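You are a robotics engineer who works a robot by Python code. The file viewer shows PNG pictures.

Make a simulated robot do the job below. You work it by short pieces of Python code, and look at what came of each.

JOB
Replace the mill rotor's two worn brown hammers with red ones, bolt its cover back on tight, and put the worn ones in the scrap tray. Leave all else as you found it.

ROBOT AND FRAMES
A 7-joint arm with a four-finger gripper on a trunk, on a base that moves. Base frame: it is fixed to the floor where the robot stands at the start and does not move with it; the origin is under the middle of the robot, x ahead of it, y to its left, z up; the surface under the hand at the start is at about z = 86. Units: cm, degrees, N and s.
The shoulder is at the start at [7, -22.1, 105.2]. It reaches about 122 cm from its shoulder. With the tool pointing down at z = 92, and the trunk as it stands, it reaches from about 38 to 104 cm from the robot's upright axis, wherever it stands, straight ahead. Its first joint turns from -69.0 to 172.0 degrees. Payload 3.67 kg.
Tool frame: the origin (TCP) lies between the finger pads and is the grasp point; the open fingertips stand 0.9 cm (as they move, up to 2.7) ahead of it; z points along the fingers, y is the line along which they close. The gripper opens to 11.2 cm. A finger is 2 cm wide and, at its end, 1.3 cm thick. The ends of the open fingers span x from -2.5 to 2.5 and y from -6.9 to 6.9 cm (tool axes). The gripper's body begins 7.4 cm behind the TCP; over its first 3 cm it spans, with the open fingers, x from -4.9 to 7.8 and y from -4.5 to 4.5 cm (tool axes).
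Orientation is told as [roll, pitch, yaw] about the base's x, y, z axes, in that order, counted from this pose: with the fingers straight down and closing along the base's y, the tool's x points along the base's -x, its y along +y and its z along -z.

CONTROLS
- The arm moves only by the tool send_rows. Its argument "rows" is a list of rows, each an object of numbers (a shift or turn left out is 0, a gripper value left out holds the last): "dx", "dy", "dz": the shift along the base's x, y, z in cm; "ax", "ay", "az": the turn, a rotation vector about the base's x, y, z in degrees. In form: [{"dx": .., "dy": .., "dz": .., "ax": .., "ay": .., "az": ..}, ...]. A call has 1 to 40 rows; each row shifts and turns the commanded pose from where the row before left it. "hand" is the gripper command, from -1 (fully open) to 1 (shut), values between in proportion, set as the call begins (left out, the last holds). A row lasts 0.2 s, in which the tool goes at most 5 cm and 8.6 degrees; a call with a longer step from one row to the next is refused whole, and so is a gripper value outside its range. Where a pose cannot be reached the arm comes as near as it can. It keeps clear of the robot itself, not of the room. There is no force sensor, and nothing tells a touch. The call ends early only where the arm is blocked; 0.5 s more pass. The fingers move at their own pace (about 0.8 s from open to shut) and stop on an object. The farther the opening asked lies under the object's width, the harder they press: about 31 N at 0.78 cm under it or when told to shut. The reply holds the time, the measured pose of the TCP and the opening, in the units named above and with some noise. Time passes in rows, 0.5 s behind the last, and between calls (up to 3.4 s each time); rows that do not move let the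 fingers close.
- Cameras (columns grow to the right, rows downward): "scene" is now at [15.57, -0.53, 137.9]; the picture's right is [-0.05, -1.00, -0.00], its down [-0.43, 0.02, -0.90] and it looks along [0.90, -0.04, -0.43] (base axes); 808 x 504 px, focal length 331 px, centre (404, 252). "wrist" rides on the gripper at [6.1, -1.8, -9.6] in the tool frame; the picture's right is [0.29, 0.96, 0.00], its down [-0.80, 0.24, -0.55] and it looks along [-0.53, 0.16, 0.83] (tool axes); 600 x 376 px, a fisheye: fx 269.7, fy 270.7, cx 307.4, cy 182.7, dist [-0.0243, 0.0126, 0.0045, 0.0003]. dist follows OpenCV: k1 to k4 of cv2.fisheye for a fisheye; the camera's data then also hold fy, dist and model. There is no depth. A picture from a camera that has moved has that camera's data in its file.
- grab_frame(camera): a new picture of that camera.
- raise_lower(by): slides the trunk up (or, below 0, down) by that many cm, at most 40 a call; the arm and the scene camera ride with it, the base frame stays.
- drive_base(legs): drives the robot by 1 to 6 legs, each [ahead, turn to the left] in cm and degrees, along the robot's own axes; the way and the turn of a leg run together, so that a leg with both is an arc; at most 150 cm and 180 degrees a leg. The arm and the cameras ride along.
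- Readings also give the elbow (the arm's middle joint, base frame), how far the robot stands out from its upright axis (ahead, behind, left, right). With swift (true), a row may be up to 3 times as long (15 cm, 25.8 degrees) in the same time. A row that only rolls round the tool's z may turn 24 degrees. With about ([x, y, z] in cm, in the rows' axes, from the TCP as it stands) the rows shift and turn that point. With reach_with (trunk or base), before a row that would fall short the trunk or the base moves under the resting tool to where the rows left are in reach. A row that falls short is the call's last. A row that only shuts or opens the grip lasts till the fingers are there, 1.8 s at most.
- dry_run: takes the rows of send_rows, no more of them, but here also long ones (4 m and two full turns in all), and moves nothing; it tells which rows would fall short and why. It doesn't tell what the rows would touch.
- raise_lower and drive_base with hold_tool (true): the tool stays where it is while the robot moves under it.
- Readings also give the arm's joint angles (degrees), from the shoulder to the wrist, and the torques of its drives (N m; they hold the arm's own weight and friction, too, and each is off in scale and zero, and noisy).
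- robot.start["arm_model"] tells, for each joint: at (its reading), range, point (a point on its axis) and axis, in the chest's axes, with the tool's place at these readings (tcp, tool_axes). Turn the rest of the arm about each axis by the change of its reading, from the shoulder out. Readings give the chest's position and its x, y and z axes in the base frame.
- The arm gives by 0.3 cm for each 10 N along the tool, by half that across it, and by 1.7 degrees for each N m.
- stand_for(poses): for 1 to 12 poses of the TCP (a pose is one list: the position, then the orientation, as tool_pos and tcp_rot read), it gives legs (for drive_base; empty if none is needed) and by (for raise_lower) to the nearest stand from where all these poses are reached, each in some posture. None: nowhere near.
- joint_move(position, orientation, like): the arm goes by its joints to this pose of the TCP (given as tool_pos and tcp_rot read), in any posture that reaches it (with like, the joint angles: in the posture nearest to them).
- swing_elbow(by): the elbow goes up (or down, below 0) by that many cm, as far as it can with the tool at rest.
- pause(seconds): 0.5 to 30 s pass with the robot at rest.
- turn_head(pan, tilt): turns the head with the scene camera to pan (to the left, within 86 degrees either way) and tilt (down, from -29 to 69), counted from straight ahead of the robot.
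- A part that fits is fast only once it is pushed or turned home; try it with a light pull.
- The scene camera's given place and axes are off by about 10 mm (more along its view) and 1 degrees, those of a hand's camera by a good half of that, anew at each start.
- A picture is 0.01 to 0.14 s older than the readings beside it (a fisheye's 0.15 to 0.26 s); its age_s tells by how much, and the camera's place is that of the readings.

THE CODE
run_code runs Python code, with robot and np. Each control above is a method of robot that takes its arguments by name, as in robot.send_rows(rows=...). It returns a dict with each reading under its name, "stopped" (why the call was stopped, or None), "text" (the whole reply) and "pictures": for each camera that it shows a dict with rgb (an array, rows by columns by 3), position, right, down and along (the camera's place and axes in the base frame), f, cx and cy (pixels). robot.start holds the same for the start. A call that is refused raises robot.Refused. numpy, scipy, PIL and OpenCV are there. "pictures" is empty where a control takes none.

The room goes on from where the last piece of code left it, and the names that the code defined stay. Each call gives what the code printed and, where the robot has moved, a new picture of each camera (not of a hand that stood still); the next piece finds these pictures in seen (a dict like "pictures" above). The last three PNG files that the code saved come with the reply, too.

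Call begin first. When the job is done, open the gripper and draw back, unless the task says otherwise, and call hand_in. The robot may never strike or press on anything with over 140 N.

Request:
begin()

```text
The code runs in /workdir/runs/start0.
clock: 0.0
tool_pos: [63.66, -1.83, 113.12]
tcp_rot: [0.0, 0.0, -0.1]
grip_width: 11.2
joint angles: [165.6, -1.4, 22.3, 104.3, -4.7, -61.9, 24.1]
joint torques: [26.93, 7.66, -0.79, -15.11, 0.18, 0.29, -0.02]
elbow: [23.04, -19.39, 154.67]
trunk travel left (down, up): [-50.0, 34.0]
robot x, y, heading: [-0.01, 0.03, 0.1]
stands out: [70.0, 28.0, 30.0, 30.0]
chest position: [0.04, -0.08, 105.21]
chest axes: [[1.0, 0.0, -0.0001], [0.0, 1.0, 0.0002], [0.0001, -0.0002, 1.0]]
head pan, tilt: [-2.8, 25.6]
at 0 s; pictures: scene, wrist
```

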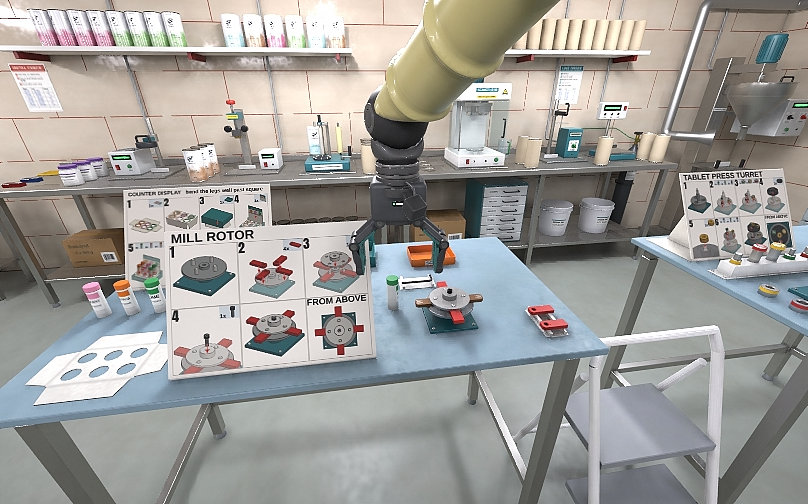

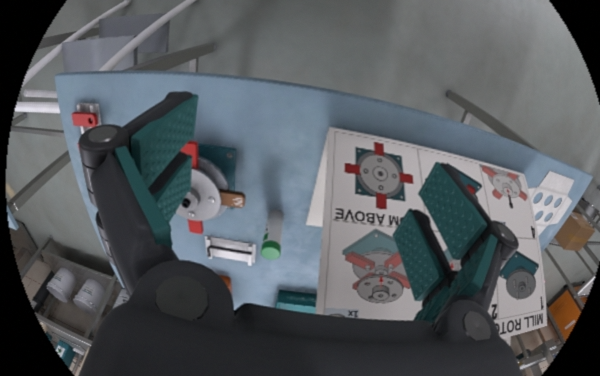

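```python
from PIL import Image
import cv2, json
s=robot.start
print({k:v for k,v in s.items() if k not in('pictures',)})
for k,p in s['pictures'].items():
    print(k,{a:b for a,b in p.items() if a!='rgb'})
def crop(p,box,sc,name):
    im=Image.fromarray(p['rgb'] if isinstance(p,dict) else p).crop(box)
    im=im.resize((int(im.width*sc),int(im.height*sc)),Image.LANCZOS); im.save(name)
crop(s['pictures']['scene'],(160,215,385,385),5,'a.png')
crop(s['pictures']['scene'],(370,230,610,370),5,'b.png')
```

```text
{'stopped': None, 'text': 'clock: 0.0\ntool_pos: [63.66, -1.83, 113.12]\ntcp_rot: [0.0, 0.0, -0.1]\ngrip_width: 11.2\njoint angles: [165.6, -1.4, 22.3, 104.3, -4.7, -61.9, 24.1]\njoint torques: [26.93, 7.66, -0.79, -15.11, 0.18, 0.29, -0.02]\nelbow: [23.04, -19.39, 154.67]\ntrunk travel left (down, up): [-50.0, 34.0]\nrobot x, y, heading: [-0.01, 0.03, 0.1]\nstands out: [70.0, 28.0, 30.0, 30.0]\nchest position: [0.04, -0.08, 105.21]\nchest axes: [[1.0, 0.0, -0.0001], [0.0, 1.0, 0.0002], [0.0001, -0.0002, 1.0]]\nhead pan, tilt: [-2.8, 25.6]', 'clock': 0.0, 'tool_pos': [63.66, -1.83, 113.12], 'tcp_rot': [0.0, 0.0, -0.1], 'grip_width': 11.2, 'joint angles': [165.6, -1.4, 22.3, 104.3, -4.7, -61.9, 24.1], 'joint torques': [26.93, 7.66, -0.79, -15.11, 0.18, 0.29, -0.02], 'elbow': [23.04, -19.39, 154.67], 'trunk travel left (down, up)': [-50.0, 34.0], 'robot x, y, heading': [-0.01, 0.03, 0.1], 'stands out': [70.0, 28.0, 30.0, 30.0], 'chest position': [0.04, -0.08, 105.21], 'chest axes': [[1.0, 0.0, -0.0001], [0.0, 1.0, 0.0002], [0.0001, -0.0002, 1.0]], 'head pan, tilt': [-2.8, 25.6], 'arm_model': {'at': [165.59, -1.43, 22.26, 104.29, -4.66, -61.89, 24.12], 'range': [[-66.0, 170.0], [-23.0, 147.0], [-147.0, 147.0], [2.0, 144.0], [-164.0, 164.0], [-115.0, 115.0], [-172.0, 172.0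]], 'point': [[6.99, -13.6, 0.01], [6.99, -22.13, 0.01], [10.86, -21.73, 15.12], [23.18, -19.43, 49.49], [37.24, -13.46, 45.47], [63.51, -1.68, 30.09], [63.51, -1.68, 24.59]], 'axis': [[0.0, -1.0, 0.0002], [0.9686, 0.0, -0.2487], [0.2486, 0.0252, 0.9683], [-0.3727, 0.9252, 0.0716], [0.805, 0.3608, -0.471], [0.409, -0.9125, 0.0001], [0.0002, 0.0, -1.0]], 'slides': [False, False, False, False, False, False, False], 'tcp': [63.52, -1.68, 7.94], 'tool_axes': [[-1.0, -0.0004, -0.0002], [-0.0004, 1.0, 0.0], [0.0002, 0.0, -1.0]]}}
scene {'position': array([ 15.57,  -0.53, 137.9 ]), 'right': array([-4.830e-02, -9.988e-01, -2.000e-04]), 'down': array([-0.4321,  0.0211, -0.9016]), 'along': array([ 0.9006, -0.0435, -0.4326]), 'f': 330.6, 'cx': 404.0, 'cy': 252.0, 'age_s': 0.048}
wrist {'position': array([ 57.33,  -3.48, 122.51]), 'right': array([-2.873e-01,  9.579e-01,  8.000e-04]), 'down': array([0.797 , 0.2385, 0.5548]), 'along': array([ 0.5313,  0.1599, -0.832 ]), 'f': 269.7, 'cx': 307.4, 'cy': 182.7, 'fy': 270.7, 'dist': array([-0.0243,  0.0126,  0.0045,  0.0003]), 'model': 'fisheye', 'age_s': 0.183}
at 0 s; pictures: a.png, b.png
```

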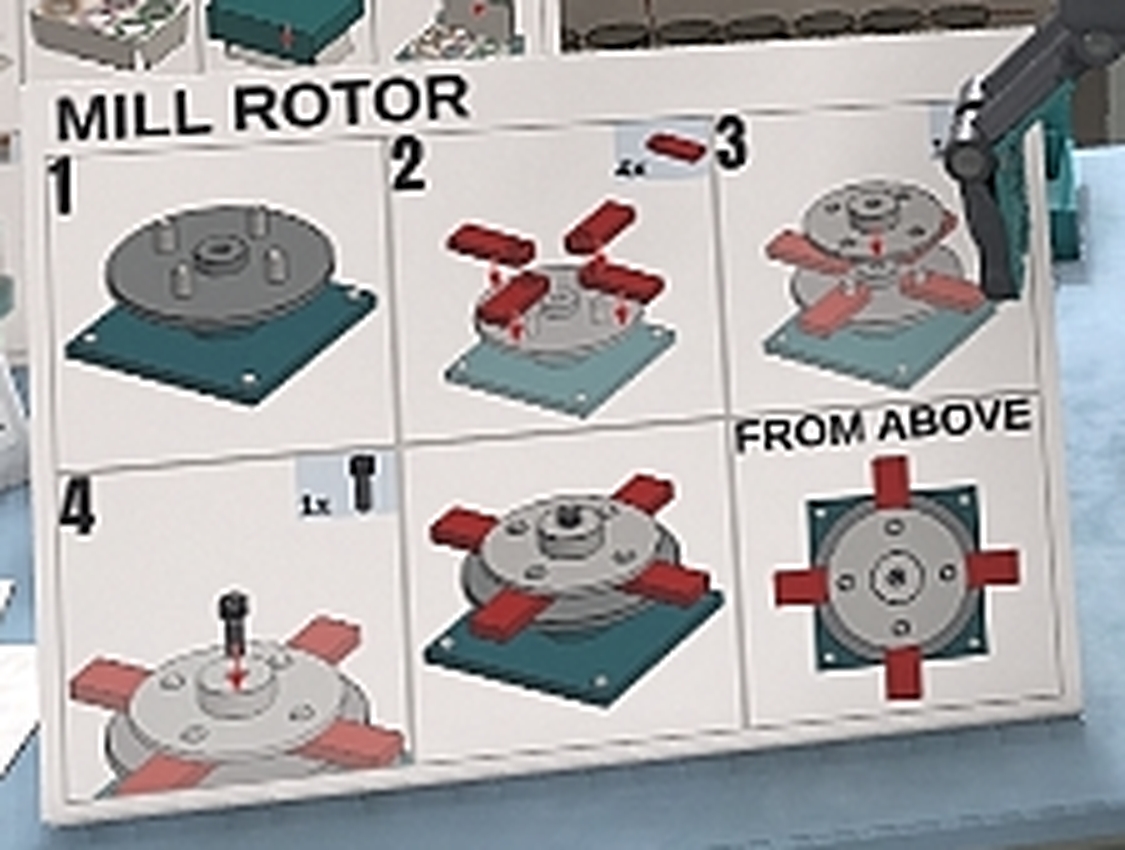

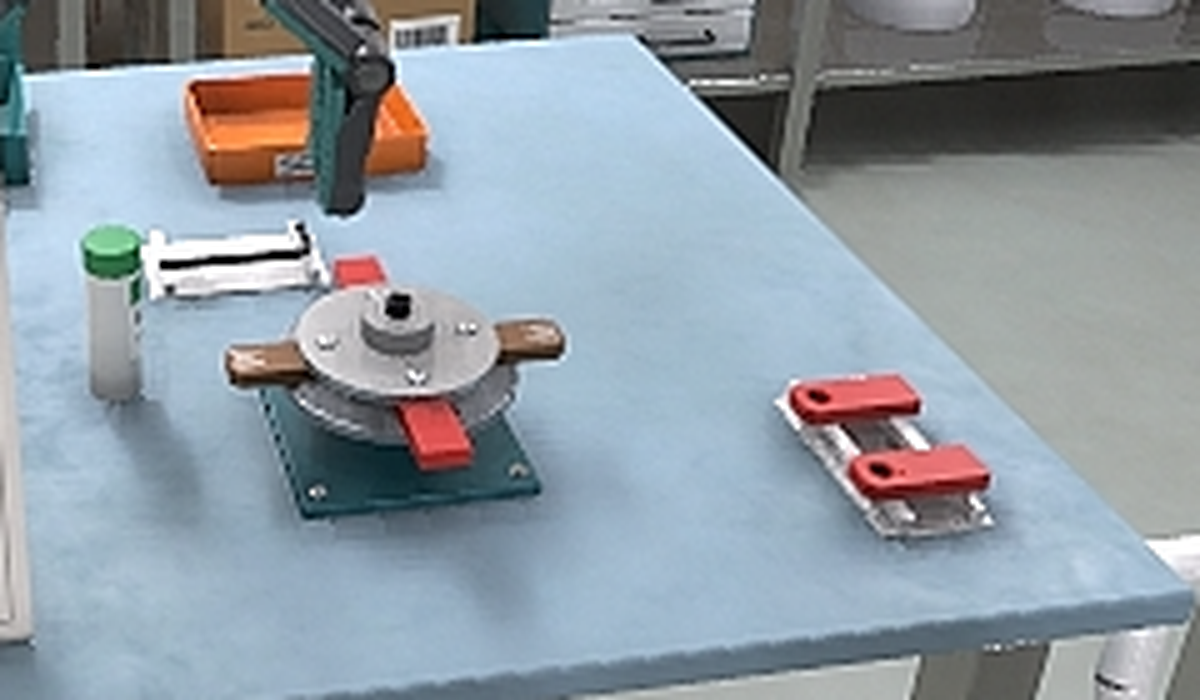

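```python
from scipy.spatial.transform import Rotation as Rot
R0=np.array([[-1,0,0],[0,1,0],[0,0,-1.]])
def Rof(rpy): return Rot.from_euler('xyz',rpy,degrees=True).as_matrix()@R0
def rpyof(R): return Rot.from_matrix(R@R0.T).as_euler('xyz',degrees=True)
def ray(p,u,v):
    if p.get('model')=='fisheye':
        K=np.array([[p['f'],0,p['cx']],[0,p['fy'],p['cy']],[0,0,1]])
        x=(u-p['cx'])/p['f']; y=(v-p['cy'])/p['fy']; td=np.hypot(x,y); th=td;k=p['dist']
        for i in range(20):
            f=th*(1+k[0]*th**2+k[1]*th**4+k[2]*th**6+k[3]*th**8)-td
            th-=f/(1+3*k[0]*th**2+5*k[1]*th**4+7*k[2]*th**6+9*k[3]*th**8)
        s_=np.sin(th)/max(td,1e-9)
        d=np.array([x*s_,y*s_,np.cos(th)])
    else:
        d=np.array([(u-p['cx'])/p['f'],(v-p['cy'])/p['f'],1])
    d=d[0]*np.array(p['right'])+d[1]*np.array(p['down'])+d[2]*np.array(p['along'])
    return d/np.linalg.norm(d)
def onz(p,u,v,z):
    d=ray(p,u,v); o=np.array(p['position']); return o+d*(z-o[2])/d[2]
def proj(p,X):
    X=np.atleast_2d(np.array(X,float))-np.array(p['position'])
    c=np.stack([X@p['right'],X@p['down'],X@p['along']],-1)
    if p.get('model')=='fisheye':
        r=np.hypot(c[:,0],c[:,1]); th=np.arctan2(r,c[:,2]);k=p['dist']
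        td=th*(1+k[0]*th**2+k[1]*th**4+k[2]*th**6+k[3]*th**8)
        return np.stack([p['cx']+p['f']*td*c[:,0]/np.maximum(r,1e-9),p['cy']+p['fy']*td*c[:,1]/np.maximum(r,1e-9)],-1)
    return np.stack([p['cx']+p['f']*c[:,0]/c[:,2],p['cy']+p['f']*c[:,1]/c[:,2]],-1)
def tri(obs):
    A=np.zeros((3,3));b=np.zeros(3)
    for p,u,v in obs:
        d=ray(p,u,v);M=np.eye(3)-np.outer(d,d);A+=M;b+=M@np.array(p['position'])
    X=np.linalg.solve(A,b)
    return X,[np.round(proj(p,X)[0]-[u,v],1) for p,u,v in obs]
np.set_printoptions(precision=2,suppress=True,linewidth=150)
S0=s['pictures']['scene'];W0=s['pictures']['wrist']
for n,u,v,z in [('tblFR',608,348,86),('tblBR',497,237,86),('tblFL',0,420,86),('baseFL',431,333,86.5),('baseFR',478,328,86.5),('bolt',449.5,291,94),('vial',393,308,86),('key',415,283,88),('tray',432,258,88),('red1',541,309,88),('red2',554,324,88),('cardR',377,357,86),('cardL',168,379,86),('cardTR',367,222,110)]:
    print(n,onz(S0,u,v,z))
print(tri([(S0,449.5,291),(W0,186,203)]))
print(tri([(S0,392.3,278.5),(W0,271,252)]))
```

```text
tblFR [ 71.27 -49.38  86.  ]
tblBR [135.68 -43.64  86.  ]
tblFL [58.7  68.69 86.  ]
baseFL [77.77 -9.96 86.5 ]
baseFR [ 79.06 -21.59  86.5 ]
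bolt [ 84.23 -15.07  94.  ]
vial [89.08 -1.12 86.  ]
key [98.4  -7.74 88.  ]
tray [114.34 -14.72  88.  ]
red1 [ 83.96 -39.03  88.  ]
red2 [ 77.81 -39.57  88.  ]
cardR [70.96  2.7  86.  ]
cardL [66.82 44.63 86.  ]
cardTR [ 90.75   4.75 110.  ]
(array([ 84.68, -14.65,  93.48]), [array([-2.1,  0.8]), array([-3.6,  0.2])])
(array([85.79, -0.63, 97.28]), [array([-1.7, -0.8]), array([-2.7, -2. ])])
at 0 s; pictures: none, as the robot has not moved
```

```python
last=s
def upd(r):
    global last
    last=r
    if r.get('stopped'): print('STOPPED',r['stopped'])
    return r
def pose(): return np.array(last['tool_pos'],float),Rof(last['tcp_rot'])
def st(r=None):
    r=r or last
    print('t',r['clock'],'pos',r['tool_pos'],'rot',r['tcp_rot'],'w',r['grip_width'],'q',r['joint angles'],'tq',r['joint torques'])
def mkrows(d,rv=(0,0,0),step=3.0,ast=7.0,n=None):
    d=np.array(d,float);rv=np.array(rv,float)
    if n is None: n=max(1,int(np.ceil(max(np.linalg.norm(d)/step,np.linalg.norm(rv)/ast)-1e-6)))
    return [dict(zip(('dx','dy','dz','ax','ay','az'),map(float,np.r_[d,rv]/n))) for i in range(n)]
def send(rows,**k):
    r=None
    for i in range(0,len(rows),40):
        r=upd(robot.send_rows(rows=rows[i:i+40],**k))
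        if r['stopped']: break
    return r
def rel(d,rv=(0,0,0),step=3.0,ast=7.0,n=None,**k): return send(mkrows(d,rv,step,ast,n),**k)
def goto(p=None,rpy=None,R=None,step=3.0,ast=7.0,**k):
    P,Rc=pose()
    if p is None: p=P
    if R is None: R=Rc if rpy is None else Rof(rpy)
    rv=Rot.from_matrix(R@Rc.T).as_rotvec(degrees=True)
    return rel(np.array(p)-P,rv,step,ast,**k)
def grab(c='wrist'):
    r=robot.grab_frame(camera=c); return r['pictures'][c]
r=goto([62,-18,116],[0,0,0]); st()
r=upd(robot.drive_base(legs=[[18,0]])); print(r['text'])
r=upd(robot.turn_head(pan=-15,tilt=40)); print(r['text'])
```

```text
t 1.9 pos [61.84, -17.95, 116.02] rot [0.0, 0.0, -0.1] w 11.2 q [169.6, 14.9, 17.2, 108.9, -18.7, -66.4, 22.6] tq [24.51, -6.83, 3.99, -15.23, 0.3, 0.24, 0.05]
clock: 3.9
tool_pos: [79.65, -18.03, 115.98]
tcp_rot: [0.0, 0.0, -0.1]
grip_width: 11.2
joint angles: [169.7, 14.8, 17.2, 108.9, -18.7, -66.4, 22.6]
joint torques: [24.15, -6.62, 3.52, -14.76, 0.17, 0.41, -0.01]
elbow: [37.24, -34.42, 154.23]
trunk travel left (down, up): [-50.0, 34.0]
robot x, y, heading: [17.95, 0.02, 0.2]
stands out: [68.0, 28.0, 30.0, 42.5]
chest position: [17.96, -0.02, 105.19]
chest axes: [[1.0, -0.0002, 0.0002], [0.0002, 1.0, 0.0002], [-0.0002, -0.0002, 1.0]]
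head pan, tilt: [-2.8, 25.6]
clock: 5.0
tool_pos: [79.66, -18.04, 115.94]
tcp_rot: [0.0, 0.0, -0.1]
grip_width: 11.2
joint angles: [169.6, 14.8, 17.2, 108.9, -18.7, -66.4, 22.6]
joint torques: [24.27, -7.2, 4.43, -14.66, 0.16, 0.35, 0.08]
elbow: [37.24, -34.42, 154.23]
trunk travel left (down, up): [-50.0, 34.0]
robot x, y, heading: [17.92, 0.02, 0.2]
stands out: [68.0, 28.0, 30.0, 42.5]
chest position: [17.96, -0.03, 105.19]
chest axes: [[1.0, -0.0003, -0.0001], [0.0003, 1.0, 0.0003], [0.0001, -0.0003, 1.0]]
head pan, tilt: [-14.9, 39.9]
at 5 s; pictures: scene, wrist
```

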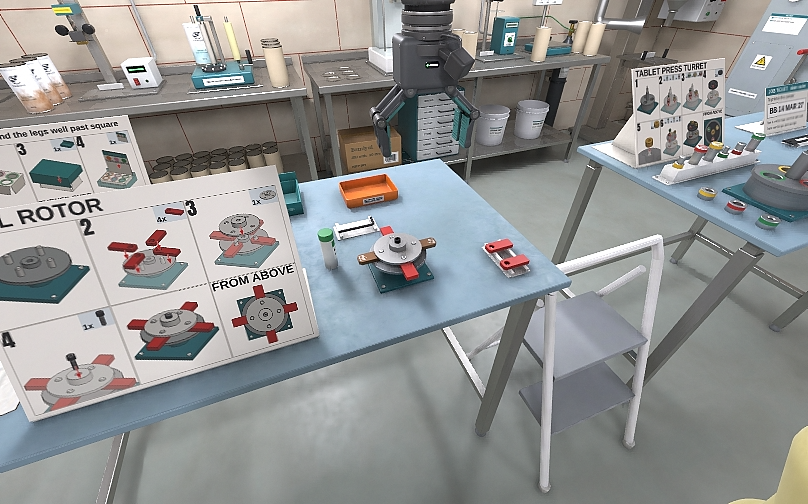

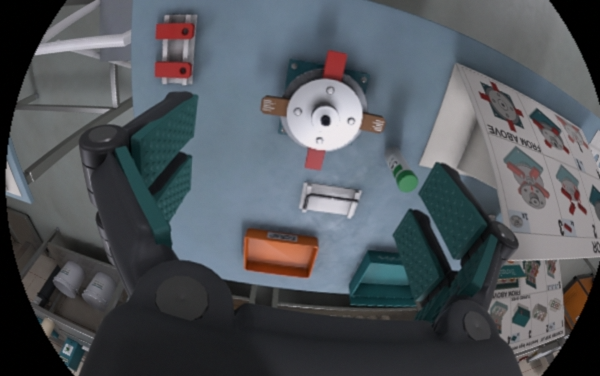

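```python
V={}
V['s1']=seen['scene'];V['w1']=seen['wrist']
crop(seen['scene'],(270,160,550,310),4.5,'a.png')
r=goto([85,-15,103],[0,0,0]); st()
robot.pause(seconds=0.5)
V['w2']=grab()
crop(V['w2'],(150,20,480,330),3.5,'b.png')
```

```text
t 6.5 pos [85.12, -14.91, 103.05] rot [0.0, 0.1, -0.1] w 11.2 q [157.4, 10.7, 17.3, 109.2, -20.2, -53.5, 24.7] tq [31.23, -3.55, 3.65, -11.98, 0.12, 0.31, 0.04]
at 7 s; pictures: scene, wrist, a.png, b.png
```

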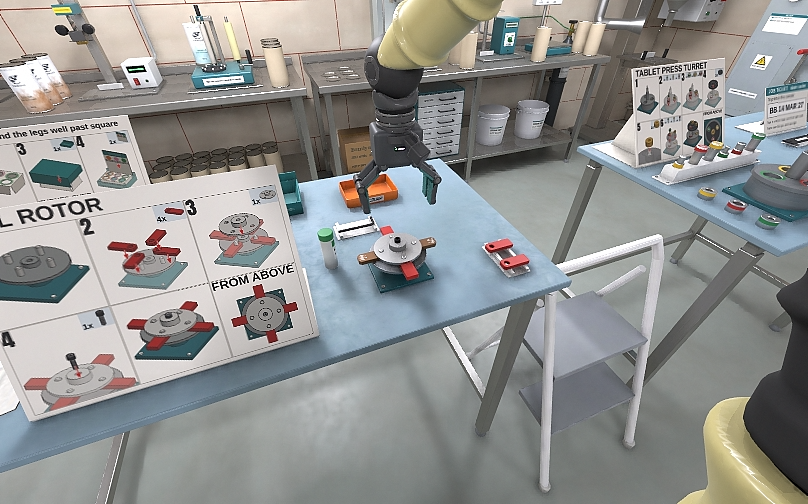

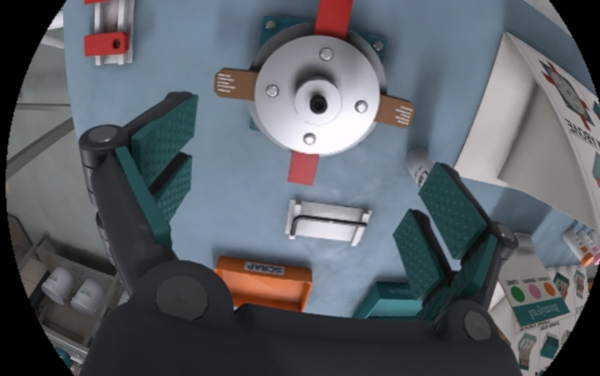

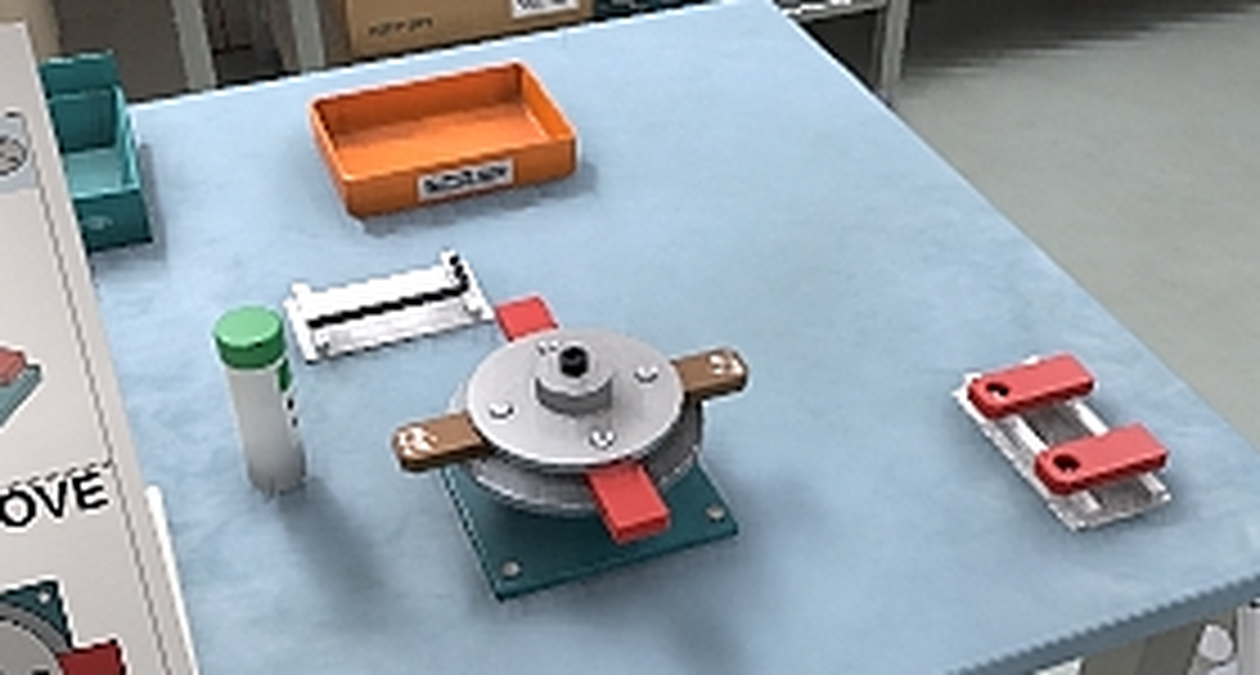

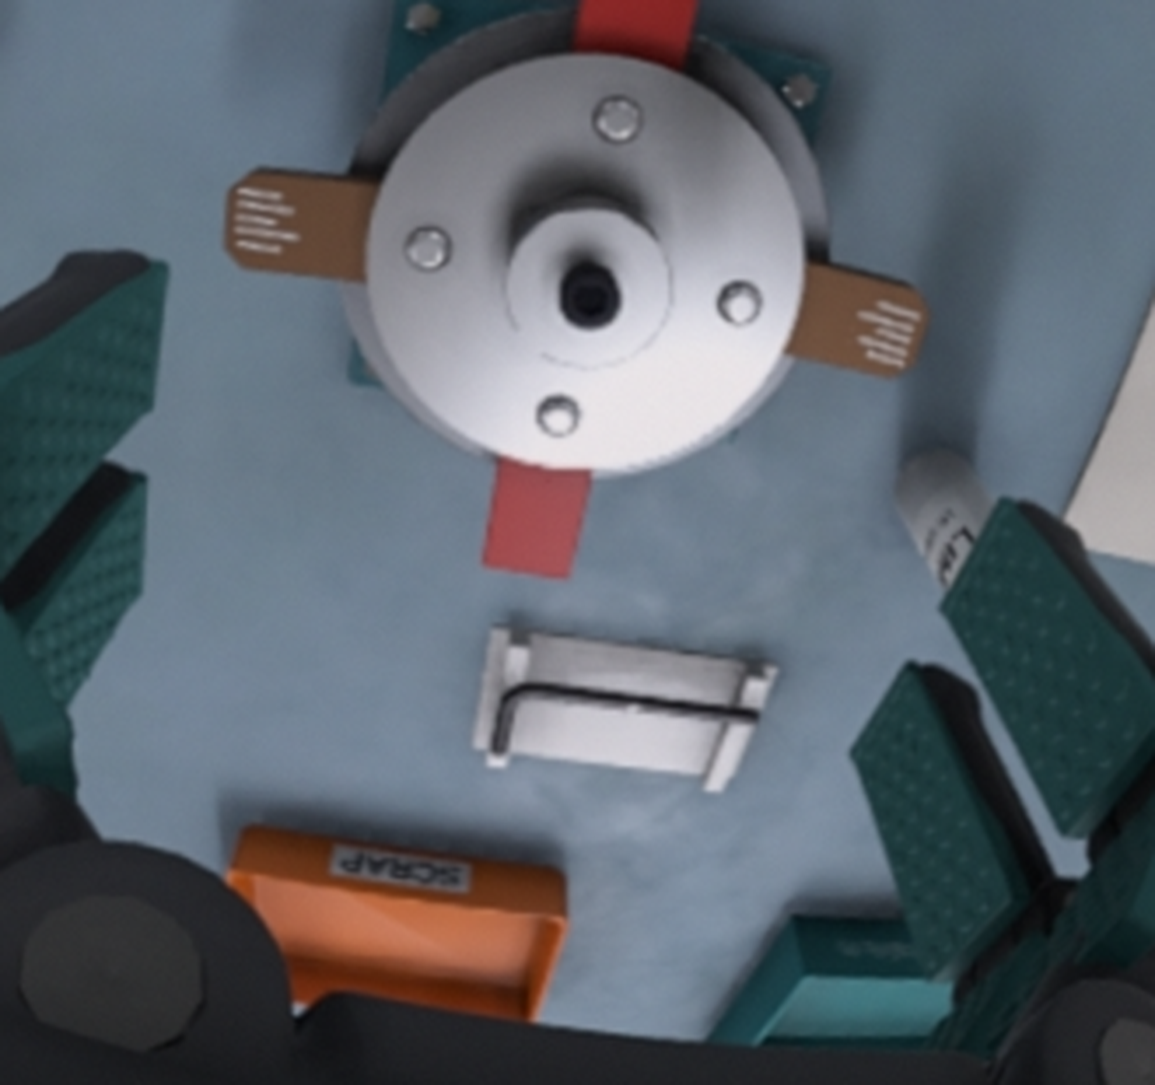

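```python
def snap(name=None,n=3,wait=0.5):
    if wait: upd(robot.pause(seconds=wait))
    ims=[];ps=[];Rs=[];cams=[]
    for i in range(n):
        r=robot.grab_frame(camera='wrist'); p=r['pictures']['wrist']
        ims.append(p['rgb'].astype(np.float32)); cams.append(p)
        if 'tool_pos' in r:
            ps.append(r['tool_pos']);Rs.append(Rof(r['tcp_rot']))
    p=dict(p); p['rgb']=np.clip(np.mean(ims,0)+.5,0,255).astype(np.uint8)
    for k in('position','right','down','along'): p[k]=np.mean([c[k] for c in cams],0)
    if ps:
        p['P']=np.mean(ps,0);p['R']=Rot.from_matrix(Rs).mean().as_matrix();p['Ps']=np.array(ps)
    else:
        p['P'],p['R']=pose()
    if name: V[name]=p
    return p
p=snap('c0'); print(p.get('Ps'),p['P'],rpyof(p['R']))
print(p['R'].T@(p['position']-p['P']),p['R'].T@p['right'],p['R'].T@p['down'],p['R'].T@p['along'])
for nm,pp,yaw in [('c1',[86,-15,100],-60),('c2',[83,-18,100],-120),('c3',[88,-14,100],0),('c4',[86,-13,101],60),('c5',[83,-12,101],120),('c6',[81,-15,101],175)]:
    r=goto(pp,[0,0,yaw]); st()
    if r['stopped']: break
    snap(nm)
def sheet(names,name,cols=2,sc=1):
    ims=[V[n]['rgb'] if isinstance(n,str) else n for n in names]
    while len(ims)%cols: ims.append(np.zeros_like(ims[0]))
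    im=np.vstack([np.hstack(ims[i:i+cols]) for i in range(0,len(ims),cols)])
    if sc!=1: im=cv2.resize(im,None,fx=sc,fy=sc,interpolation=cv2.INTER_CUBIC)
    Image.fromarray(im).save(name)
sheet(['c1','c2','c3','c4','c5','c6'],'a.png')
```

```text
None [ 85.14 -14.93 103.04] [ 0.   0.  -0.1]
[ 6.14 -1.7  -9.34] [0.29 0.96 0.  ] [-0.8   0.24 -0.55] [-0.53  0.16  0.83]
t 9.7 pos [85.94, -15.1, 100.06] rot [0.0, 0.0, -60.0] w 11.2 q [157.5, -3.0, 5.7, 109.5, 0.7, -47.8, 65.9] tq [32.21, 2.41, -1.62, -12.24, 0.21, 0.38, -0.11]
t 12.3 pos [82.91, -17.89, 100.01] rot [0.1, 0.3, -120.2] w 11.2 q [160.3, -12.4, -4.2, 114.4, 18.3, -47.5, 107.9] tq [29.29, 6.04, -6.72, -12.59, 0.25, 0.27, -0.03]
t 16.8 pos [88.09, -13.97, 99.89] rot [0.1, 0.0, 0.2] w 11.2 q [152.0, 11.4, 19.5, 106.3, -23.9, -52.2, 27.6] tq [34.12, -4.21, 4.51, -12.53, 0.28, 0.46, -0.02]
t 19.5 pos [85.91, -13.18, 100.99] rot [-0.3, -0.3, 60.3] w 11.2 q [148.7, 22.8, 31.9, 109.0, -40.5, -59.0, -17.2] tq [33.5, -7.93, 9.52, -11.6, 0.3, 0.34, 0.1]
t 22.3 pos [83.14, -11.9, 101.02] rot [0.0, 0.1, 120.0] w 11.2 q [143.1, 30.9, 43.7, 112.4, -51.0, -66.4, -65.9] tq [34.21, -9.75, 13.22, -9.38, 0.24, 0.4, 0.01]
t 24.8 pos [80.87, -15.04, 100.81] rot [-0.1, -0.2, 175.3] w 11.2 q [138.5, 39.9, 51.6, 116.0, -58.3, -73.5, -116.5] tq [32.9, -12.0, 15.18, -7.95, 0.22, 0.3, 0.0]
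at 25 s; pictures: scene, wrist, a.png
```

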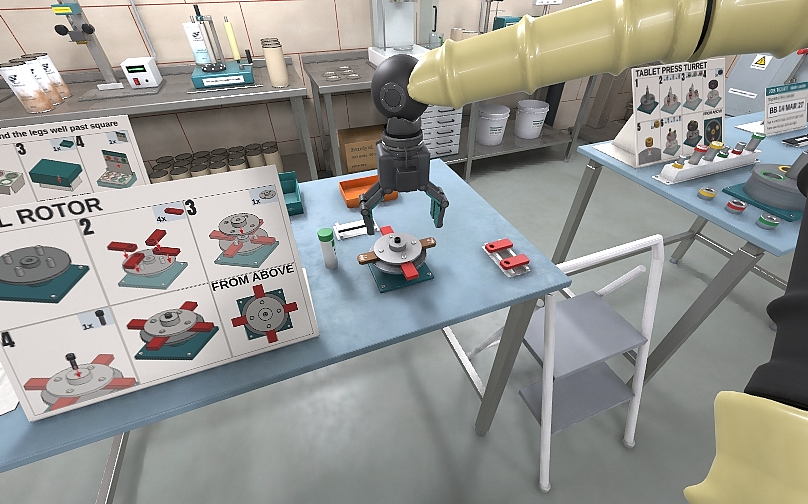

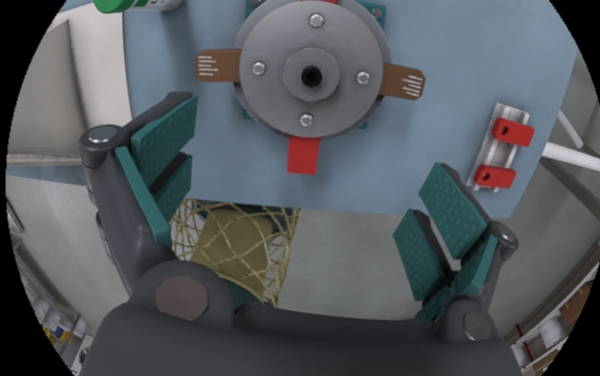

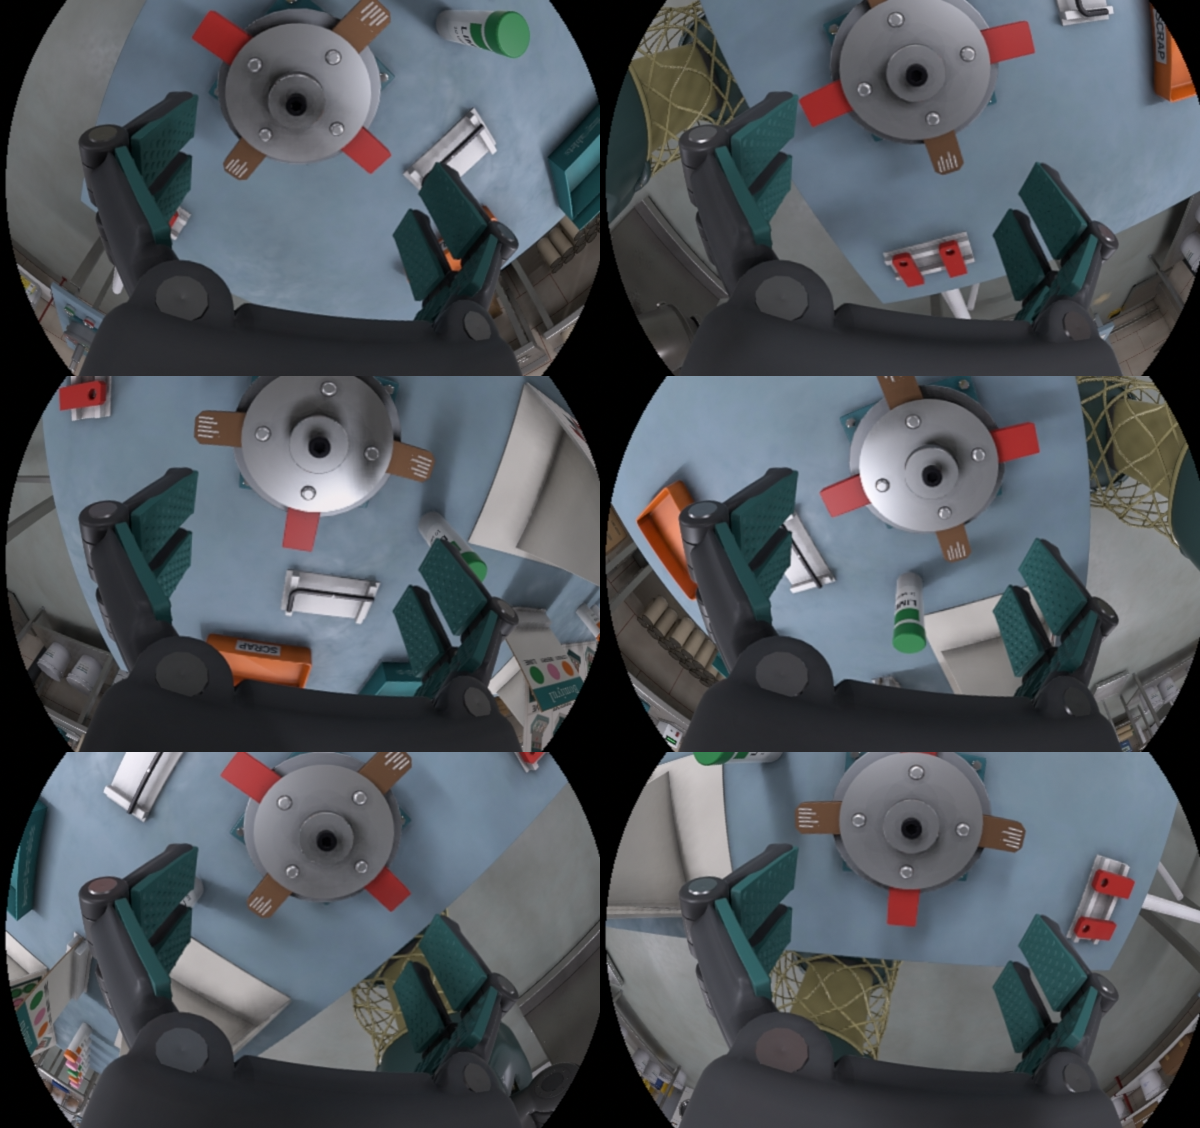

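```python
for n in ['c0','c1','c2','c3','c4','c5','c6']:
    p=V[n];print(n,p['R'].T@(p['position']-p['P']),p['R'].T@p['along']*100,p['R'].T@p['right']*100)
def ortho(p,c,half,z,ppc=50,grid=1.0,gam=1.0):
    hx,hy=(half,half) if np.isscalar(half) else half
    xs=c[0]+hx-(np.arange(int(2*hx*ppc))+.5)/ppc; ys=c[1]+hy-(np.arange(int(2*hy*ppc))+.5)/ppc
    X,Y=np.meshgrid(xs,ys,indexing='ij')
    uv=proj(p,np.stack([X.ravel(),Y.ravel(),np.full(X.size,z)],-1)).reshape(X.shape+(2,)).astype(np.float32)
    im=cv2.remap(p['rgb'],uv[...,0],uv[...,1],cv2.INTER_CUBIC)
    if gam!=1: im=(255*(im/255.)**gam).astype(np.uint8)
    im=np.ascontiguousarray(im)
    if grid:
        for x in np.arange(np.ceil((c[0]-hx)/grid)*grid,c[0]+hx,grid):
            r_=int((c[0]+hx-x)*ppc); cv2.line(im,(0,r_),(8,r_),(255,255,0),1); cv2.putText(im,'%g'%round(x,2),(10,r_+4),0,0.35,(255,255,0),1)
            for y in np.arange(np.ceil((c[1]-hy)/grid)*grid,c[1]+hy,grid):
                c_=int((c[1]+hy-y)*ppc); cv2.circle(im,(c_,r_),1,(0,255,0),-1)
        for y in np.arange(np.ceil((c[1]-hy)/grid)*grid,c[1]+hy,grid):
            c_=int((c[1]+hy-y)*ppc); cv2.line(im,(c_,0),(c_,8),(255,255,0),1); cv2.putText(im,'%g'%round(y,2),(c_-12,20),0,0.35,(255,255,0),1)
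    return im
B={'c0':(318.5,104),'c1':(296,104),'c2':(316,75),'c3':(319,71),'c4':(332,100),'c5':(326,89),'c6':(311,76)}
print(tri([(V[k],*v) for k,v in B.items()]))
sheet([ortho(V[n],(84.5,-14.7),6,92.5,40) for n in ['c1','c2','c3','c4','c5','c6']],'a.png',3)
ims=[]
for k,(u,v) in B.items():
    im=cv2.getRectSubPix(V[k]['rgb'],(40,40),(u,v)); im=cv2.resize(im,None,fx=8,fy=8,interpolation=cv2.INTER_CUBIC); ims.append((255*np.clip(im/120.,0,1)**0.7).astype(np.uint8))
sheet(ims,'b.png',4)
```

```text
c0 [ 6.14 -1.7  -9.34] [-52.97  15.88  83.32] [28.95 95.72  0.16]
c1 [ 6.16 -1.95 -9.41] [-52.87  15.95  83.38] [28.76 95.77 -0.08]
c2 [ 6.18 -1.95 -9.45] [-53.01  16.09  83.25] [29.03 95.69 -0.01]
c3 [ 6.16 -1.63 -9.44] [-52.94  15.98  83.32] [28.71 95.79 -0.12]
c4 [ 5.97 -1.71 -9.45] [-53.2   16.11  83.12] [28.91 95.73 -0.05]
c5 [ 6.02 -1.65 -9.44] [-53.17  15.98  83.18] [28.92 95.73  0.08]
c6 [ 6.01 -1.86 -9.4 ] [-53.    15.95  83.29] [28.75 95.78 -0.05]
(array([ 84.07, -14.37,  94.58]), [array([-0.4,  1.5]), array([-0.1,  1.5]), array([-1.9, -0.7]), array([-1.9, -3. ]), array([-0.3, -0.2]), array([-1.7, -0.4]), array([-1.8,  0.4])])
at 25 s; pictures: a.png, b.png
```

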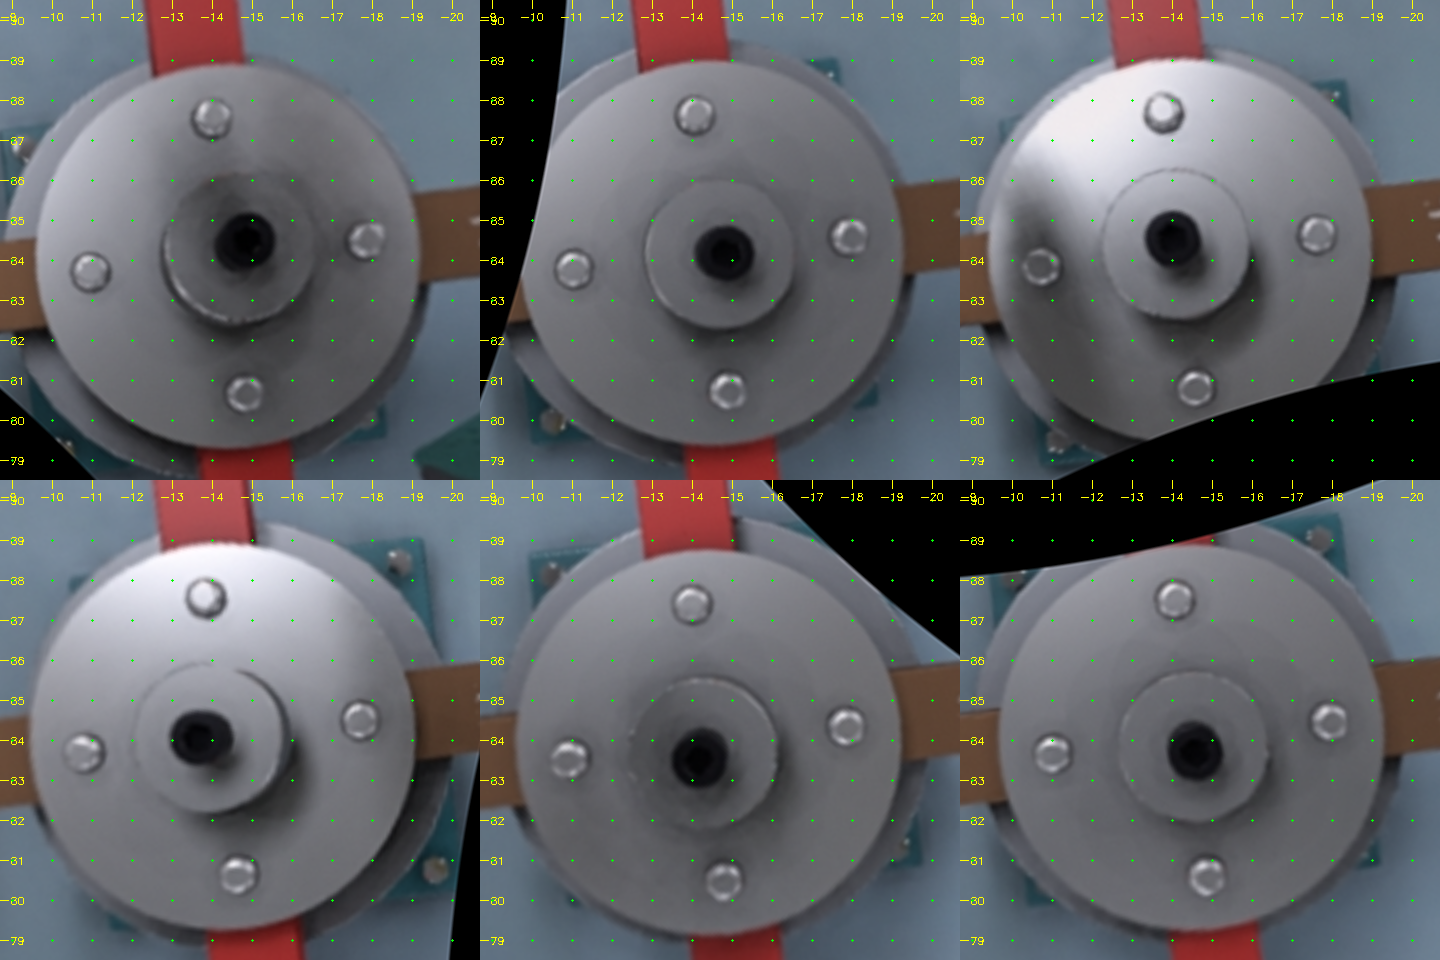

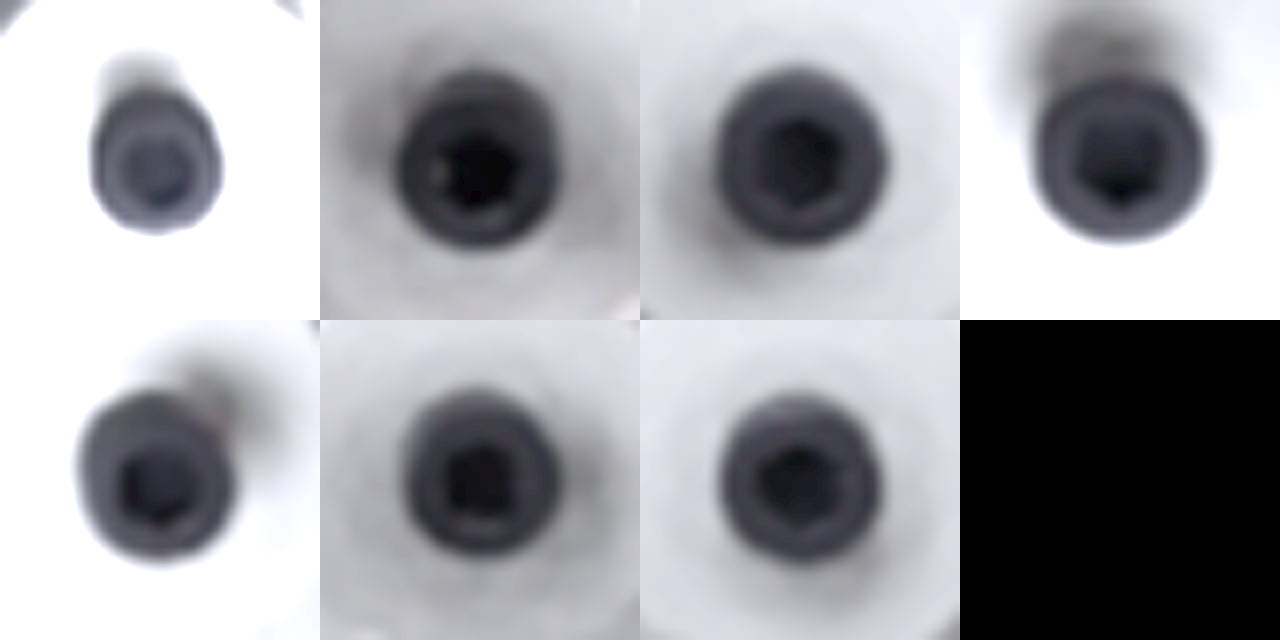

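```python
import time
t0=time.time()
A=[];C=[]
for i in range(5):
    r=upd(robot.pause(seconds=0.5)); A.append(r['tool_pos']+r['tcp_rot'])
    g=robot.grab_frame(camera='wrist'); p=g['pictures']['wrist']; C.append(np.r_[p['position'],p['along']*57.3])
print(np.array(A));print(np.array(C));print(g['text'],g.keys(),time.time()-t0)
from scipy.optimize import least_squares
from scipy.ndimage import map_coordinates
def gray(p): return p['rgb'].astype(np.float32).mean(2)
def samp(p,X,g=None):
    g=gray(p) if g is None else g
    uv=proj(p,X); return map_coordinates(g,[uv[:,1],uv[:,0]],order=1,mode='nearest')
from scipy.optimize import minimize
def ringfit(p,c,z,r0=0.45):
    g=gray(p);a=np.linspace(0,2*np.pi,48,endpoint=False);U=np.stack([np.cos(a),np.sin(a),0*a],-1)
    def f(x):
        C=np.array([x[0],x[1],z]); return (samp(p,C+U*r0,g)-samp(p,C+U*(r0+.17),g)).mean()
    best=min(((f([c[0]+i,c[1]+j]),c[0]+i,c[1]+j) for i in np.arange(-.4,.41,.08) for j in np.arange(-.4,.41,.08)))
    o=minimize(f,best[1:],method='Nelder-Mead',options=dict(xatol=1e-3,initial_simplex=np.array(best[1:])+np.array([[0,0],[.04,0],[0,.04]])))
    return proj(p,[o.x[0],o.x[1],z])[0],o.fun
pins0=[(87.55,-14.0),(83.7,-10.9),(80.65,-14.8),(84.5,-17.85)]
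OBS=[]
for n in ['c0','c1','c2','c3','c4','c5','c6']:
    for i,c in enumerate(pins0):
        uv,fv=ringfit(V[n],c,92.5); OBS.append((n,'p%d'%i,uv)); print(n,i,uv,round(fv,1),end=' | ')
    print()
```

```text
[[ 80.93 -14.99 101.    -0.1   -0.2  175.2 ]
 [ 80.93 -14.99 101.    -0.1   -0.2  175.2 ]
 [ 80.93 -14.99 101.    -0.1   -0.2  175.2 ]
 [ 80.93 -14.99 100.99  -0.1   -0.2  175.2 ]
 [ 80.93 -14.99 100.99  -0.1   -0.2  175.2 ]]
[[ 87.11 -13.66 110.38 -31.18  -6.46 -47.64]
 [ 87.11 -13.66 110.37 -31.18  -6.46 -47.64]
 [ 87.11 -13.66 110.37 -31.18  -6.46 -47.64]
 [ 87.11 -13.66 110.37 -31.19  -6.46 -47.63]
 [ 87.11 -13.66 110.37 -31.19  -6.46 -47.63]]
taken dict_keys(['stopped', 'text', 'taken', 'pictures']) 11.285304069519043
c0 0 [309.28 138.69] -73.0 | c0 1 [360.86 106.57] -79.0 | c0 2 [326.1   54.33] -20.6 | c0 3 [272.25  90.81] -28.6 | 
c1 0 [336.56 128.33] -17.4 | c1 1 [332.93  56.97] -37.7 | c1 2 [249.99  61.41] -7.3 | c1 3 [271.51 134.26] -5.3 | 
c2 0 [367.65  53.46] -26.6 | c2 1 [295.5   19.02] -20.9 | c2 2 [259.6  92.4] -11.4 | c2 3 [327.88 120.9 ] -10.6 | 
c3 0 [307.79 116.56] -89.1 | c3 1 [369.07  81.1 ] -13.0 | c3 2 [329.61   7.29] -13.1 | c3 3 [262.34  57.53] -14.4 | 
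c4 0 [281.91 109.02] -90.0 | c4 1 [343.98 136.21] -16.2 | c4 2 [382.91  77.56] -13.2 | c4 3 [312.45  45.38] -12.8 | 
c5 0 [283.83  50.26] -28.0 | c5 1 [289.06 125.87] -5.3 | c5 2 [358.78 111.85] -7.4 | c5 3 [363.85  41.38] -6.7 | 
c6 0 [315.95  19.78] -21.6 | c6 1 [257.97  72.8 ] -13.6 | c6 2 [306.77 124.28] -9.1 | c6 3 [362.45  82.49] -12.0 |
at 28 s; pictures: scene, wrist
```

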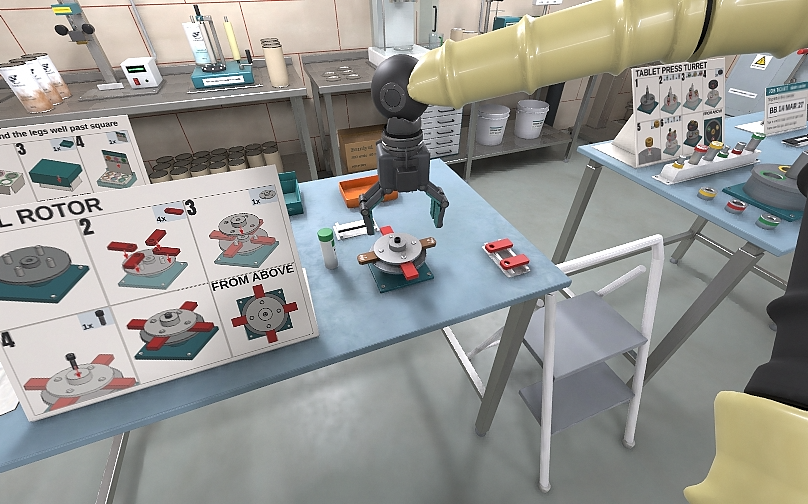

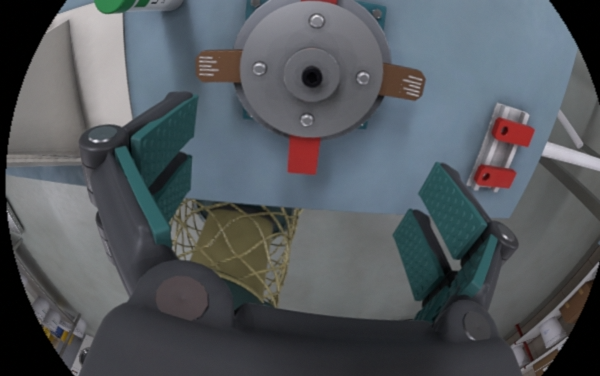

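```python
def ringfit(p,c,z,r0=0.45,rng=.35):
    g=gray(p);a=np.linspace(0,2*np.pi,48,endpoint=False);U=np.stack([np.cos(a),np.sin(a),0*a],-1)
    def f(x):
        C=np.array([x[0],x[1],z]); return (samp(p,C+U*r0,g)-.7*samp(p,C+U*(r0-.16),g)-.3*samp(p,C+U*(r0+.15),g)).mean()
    best=min(((f([c[0]+i,c[1]+j]),c[0]+i,c[1]+j) for i in np.arange(-rng,rng+.01,.07) for j in np.arange(-rng,rng+.01,.07)))
    o=minimize(f,best[1:],method='Nelder-Mead',options=dict(xatol=1e-3,initial_simplex=np.array(best[1:])+np.array([[0,0],[.04,0],[0,.04]])))
    return proj(p,[o.x[0],o.x[1],z])[0],o.fun
OBS=[]
CN=['c0','c1','c2','c3','c4','c5','c6']
for n in CN:
    for i,c in enumerate(pins0):
        uv,fv=ringfit(V[n],c,92.5); OBS.append((n,'p%d'%i,uv)); print(n,i,uv,round(fv,1),end=' | ')
    print()
# nominal mount
Mn=np.mean([np.stack([V[n]['R'].T@V[n][k] for k in('right','down','along')],1) for n in CN],0); Mn=Rot.from_matrix(Mn).as_matrix()
tn=np.mean([V[n]['R'].T@(V[n]['position']-V[n]['P']) for n in CN],0)
def camA(p,x):  # from tool readings
    Rc=p['R']@Mn@Rot.from_rotvec(x[:3],degrees=True).as_matrix()
    q=dict(p);q.update(position=p['P']+p['R']@(tn+x[3:6]),right=Rc[:,0],down=Rc[:,1],along=Rc[:,2]);return q
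def camB(p,x):  # from camera data
    Rc0=Rot.from_matrix(np.stack([p[k] for k in('right','down','along')],1)).as_matrix()
    Rc=Rc0@Rot.from_rotvec(x[:3],degrees=True).as_matrix()
    q=dict(p);q.update(position=p['position']+Rc0@Mn.T@x[3:6],right=Rc[:,0],down=Rc[:,1],along=Rc[:,2]);return q
def BA(cam,OBS,P0):
    keys=list(P0)
    def res(x):
        cs={n:cam(V[n],x) for n in set(o[0] for o in OBS)}
        r=[proj(cs[n],x[6+3*keys.index(k):9+3*keys.index(k)])[0]-uv for n,k,uv in OBS]
        return np.r_[np.ravel(r),x[:3]/0.6*.5,x[3:6]/0.5*.5]
    o=least_squares(res,np.r_[np.zeros(6),np.ravel([P0[k] for k in keys])],loss='soft_l1')
    print('mount',o.x[:6],'rms',np.sqrt((o.fun[:-6]**2).mean()))
    print({k:o.x[6+3*i:9+3*i] for i,k in enumerate(keys)})
    return o
P0={'p%d'%i:[*c,92.5] for i,c in enumerate(pins0)}
oA=BA(camA,OBS,P0);oB=BA(camB,OBS,P0)
print(oA.fun[:-6].reshape(-1,8));print(oB.fun[:-6].reshape(-1,8))
```

```text
c0 0 [309.31 138.95] -43.1 | c0 1 [361.06 106.71] -49.2 | c0 2 [326.12  54.47] -35.7 | c0 3 [272.17  91.09] -36.7 | 
c1 0 [336.76 128.55] -28.7 | c1 1 [333.14  57.07] -44.8 | c1 2 [254.6   63.85] -19.5 | c1 3 [265.06 133.74] -24.8 | 
c2 0 [367.93  53.44] -41.1 | c2 1 [295.55  18.98] -41.3 | c2 2 [263.9   88.47] -25.1 | c2 3 [332.91 118.22] -22.8 | 
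c3 0 [307.79 116.75] -59.9 | c3 1 [370.39  75.86] -10.7 | c3 2 [328.41  12.67] -27.9 | c3 3 [262.31  57.71] -34.0 | 
c4 0 [281.77 109.13] -66.7 | c4 1 [344.02 136.37] -34.6 | c4 2 [377.84  78.35] -29.6 | c4 3 [312.23  45.47] -33.2 | 
c5 0 [283.51  50.23] -43.9 | c5 1 [291.82 118.54] -23.2 | c5 2 [360.99 113.66] -15.3 | c5 3 [359.13  45.46] -28.3 | 
c6 0 [315.97  19.6 ] -43.9 | c6 1 [258.34  67.51] -30.0 | c6 2 [305.75 118.87] -19.1 | c6 3 [362.34  77.1 ] -22.6 | 
mount [-0.03 -0.21  0.21  0.21 -0.14  0.24] rms 0.4194130726498587
{'p0': array([ 87.8 , -14.06,  91.54]), 'p1': array([ 83.8 , -10.89,  91.46]), 'p2': array([ 80.61, -14.87,  91.49]), 'p3': array([ 84.6 , -18.05,  91.55])}
mount [-0.67  0.56 -2.5   0.27 -0.03 -0.17] rms 0.5120814331639726
{'p0': array([ 87.54, -13.82,  92.69]), 'p1': array([ 83.54, -10.96,  92.64]), 'p2': array([ 80.66, -14.93,  92.62]), 'p3': array([ 84.65, -17.8 ,  92.69])}
[[-0.09  0.07 -0.12 -0.38  0.02 -0.51 -0.21 -0.02]
 [ 0.28  0.14 -0.01 -0.09  0.59  0.44  0.6   0.45]
 [-0.59 -0.51 -0.62 -0.21 -0.33 -0.16 -0.81 -0.36]
 [-0.04 -0.21  0.53  0.79  0.1  -0.59 -0.05 -0.64]
 [-0.58  0.54 -0.63  0.23 -0.86  0.54 -0.46  0.56]
 [ 0.39 -0.29  0.42 -0.14  0.15  0.13  0.26 -0.28]
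 [ 0.3   0.29  0.83  0.02  0.53  0.07  0.14  0.2 ]]
[[-0.13  0.15 -0.04  0.17  0.01 -0.24 -0.2   0.16]
 [ 0.63  0.39  0.24  0.07  0.68  0.43  1.    0.38]
 [ 0.09  0.11 -0.18  0.2   0.12 -0.01 -0.38 -0.01]
 [-0.22 -1.15  0.65 -0.11 -0.28 -1.88 -0.49 -1.49]
 [ 0.25 -0.22  0.06 -0.32  0.03  0.21  0.17  0.13]
 [-0.82  0.15 -0.58 -0.06 -0.93  0.43 -0.92 -0.01]
 [-0.05  0.27  0.63  0.17  0.42  0.03  0.17  0.2 ]]
at 28 s; pictures: none, as the robot has not moved
```

```python
for nm,pp,rpy in [('d1',[78,-22,104],[0,0,150]),('d2',[86,-24,104],[0,0,90]),('d3',[88,-14,101],[0,25,0]),('d4',[77,-14,101],[0,0,0]),('d5',[84,-15,101],[0,-25,0]),('d6',[94,-12,100],[0,20,0]),('d7',[101,-9,96],[0,0,0]),('d8',[99,-10,96],[0,0,-90])]:
    r=goto(pp,rpy); st()
    if r['stopped']: break
    snap(nm,n=2)
sheet(['d%d'%i for i in range(1,9)],'a.png')
```

```text
t 29.2 pos [78.07, -22.14, 104.0] rot [0.2, 0.4, 150.2] w 11.2 q [147.4, 46.3, 45.2, 119.2, -57.1, -76.3, -96.6] tq [28.0, -18.58, 14.56, -9.13, 0.37, 0.3, -0.1]
t 32.3 pos [86.01, -23.86, 103.86] rot [0.3, -0.4, 89.7] w 11.2 q [148.4, 37.8, 35.4, 108.2, -50.2, -70.6, -48.3] tq [32.15, -16.68, 13.66, -9.39, 0.11, 0.4, -0.14]
t 36.2 pos [87.8, -14.05, 101.3] rot [-0.2, 25.1, -0.1] w 11.2 q [142.7, 12.1, 22.9, 92.4, -16.2, -81.1, 23.4] tq [40.59, -3.14, 6.63, -12.12, 0.5, -0.21, -0.07]
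t 38.0 pos [77.16, -14.02, 100.9] rot [0.0, 0.1, -0.1] w 11.2 q [161.7, 13.4, 19.7, 120.8, -24.7, -48.5, 32.4] tq [28.05, -4.81, 5.04, -11.92, 0.17, 0.19, 0.01]
t 39.8 pos [83.75, -14.87, 100.92] rot [-0.1, -25.1, 0.1] w 11.2 q [165.4, 4.2, 11.9, 125.3, -34.3, -19.4, 39.3] tq [24.51, -0.95, -0.02, -12.5, -0.06, 0.88, 0.02]
t 42.3 pos [93.89, -11.91, 100.21] rot [0.2, 19.6, 0.0] w 11.2 q [138.4, 10.1, 24.2, 84.9, -17.6, -78.8, 23.1] tq [40.88, -1.88, 5.55, -13.27, 0.6, -0.01, -0.03]
t 43.8 pos [100.97, -8.98, 96.09] rot [-0.4, 0.2, -0.1] w 11.2 q [137.4, 6.1, 22.7, 85.4, -23.5, -58.1, 26.5] tq [43.6, 0.41, 4.2, -13.85, 0.14, 0.17, -0.05]
t 47.3 pos [99.1, -10.1, 95.84] rot [0.0, 0.2, -90.1] w 11.2 q [142.9, -8.0, 4.7, 89.3, 4.6, -53.1, 95.9] tq [40.21, 5.55, -2.78, -13.63, 0.23, 0.24, -0.15]
at 48 s; pictures: scene, wrist, a.png
```

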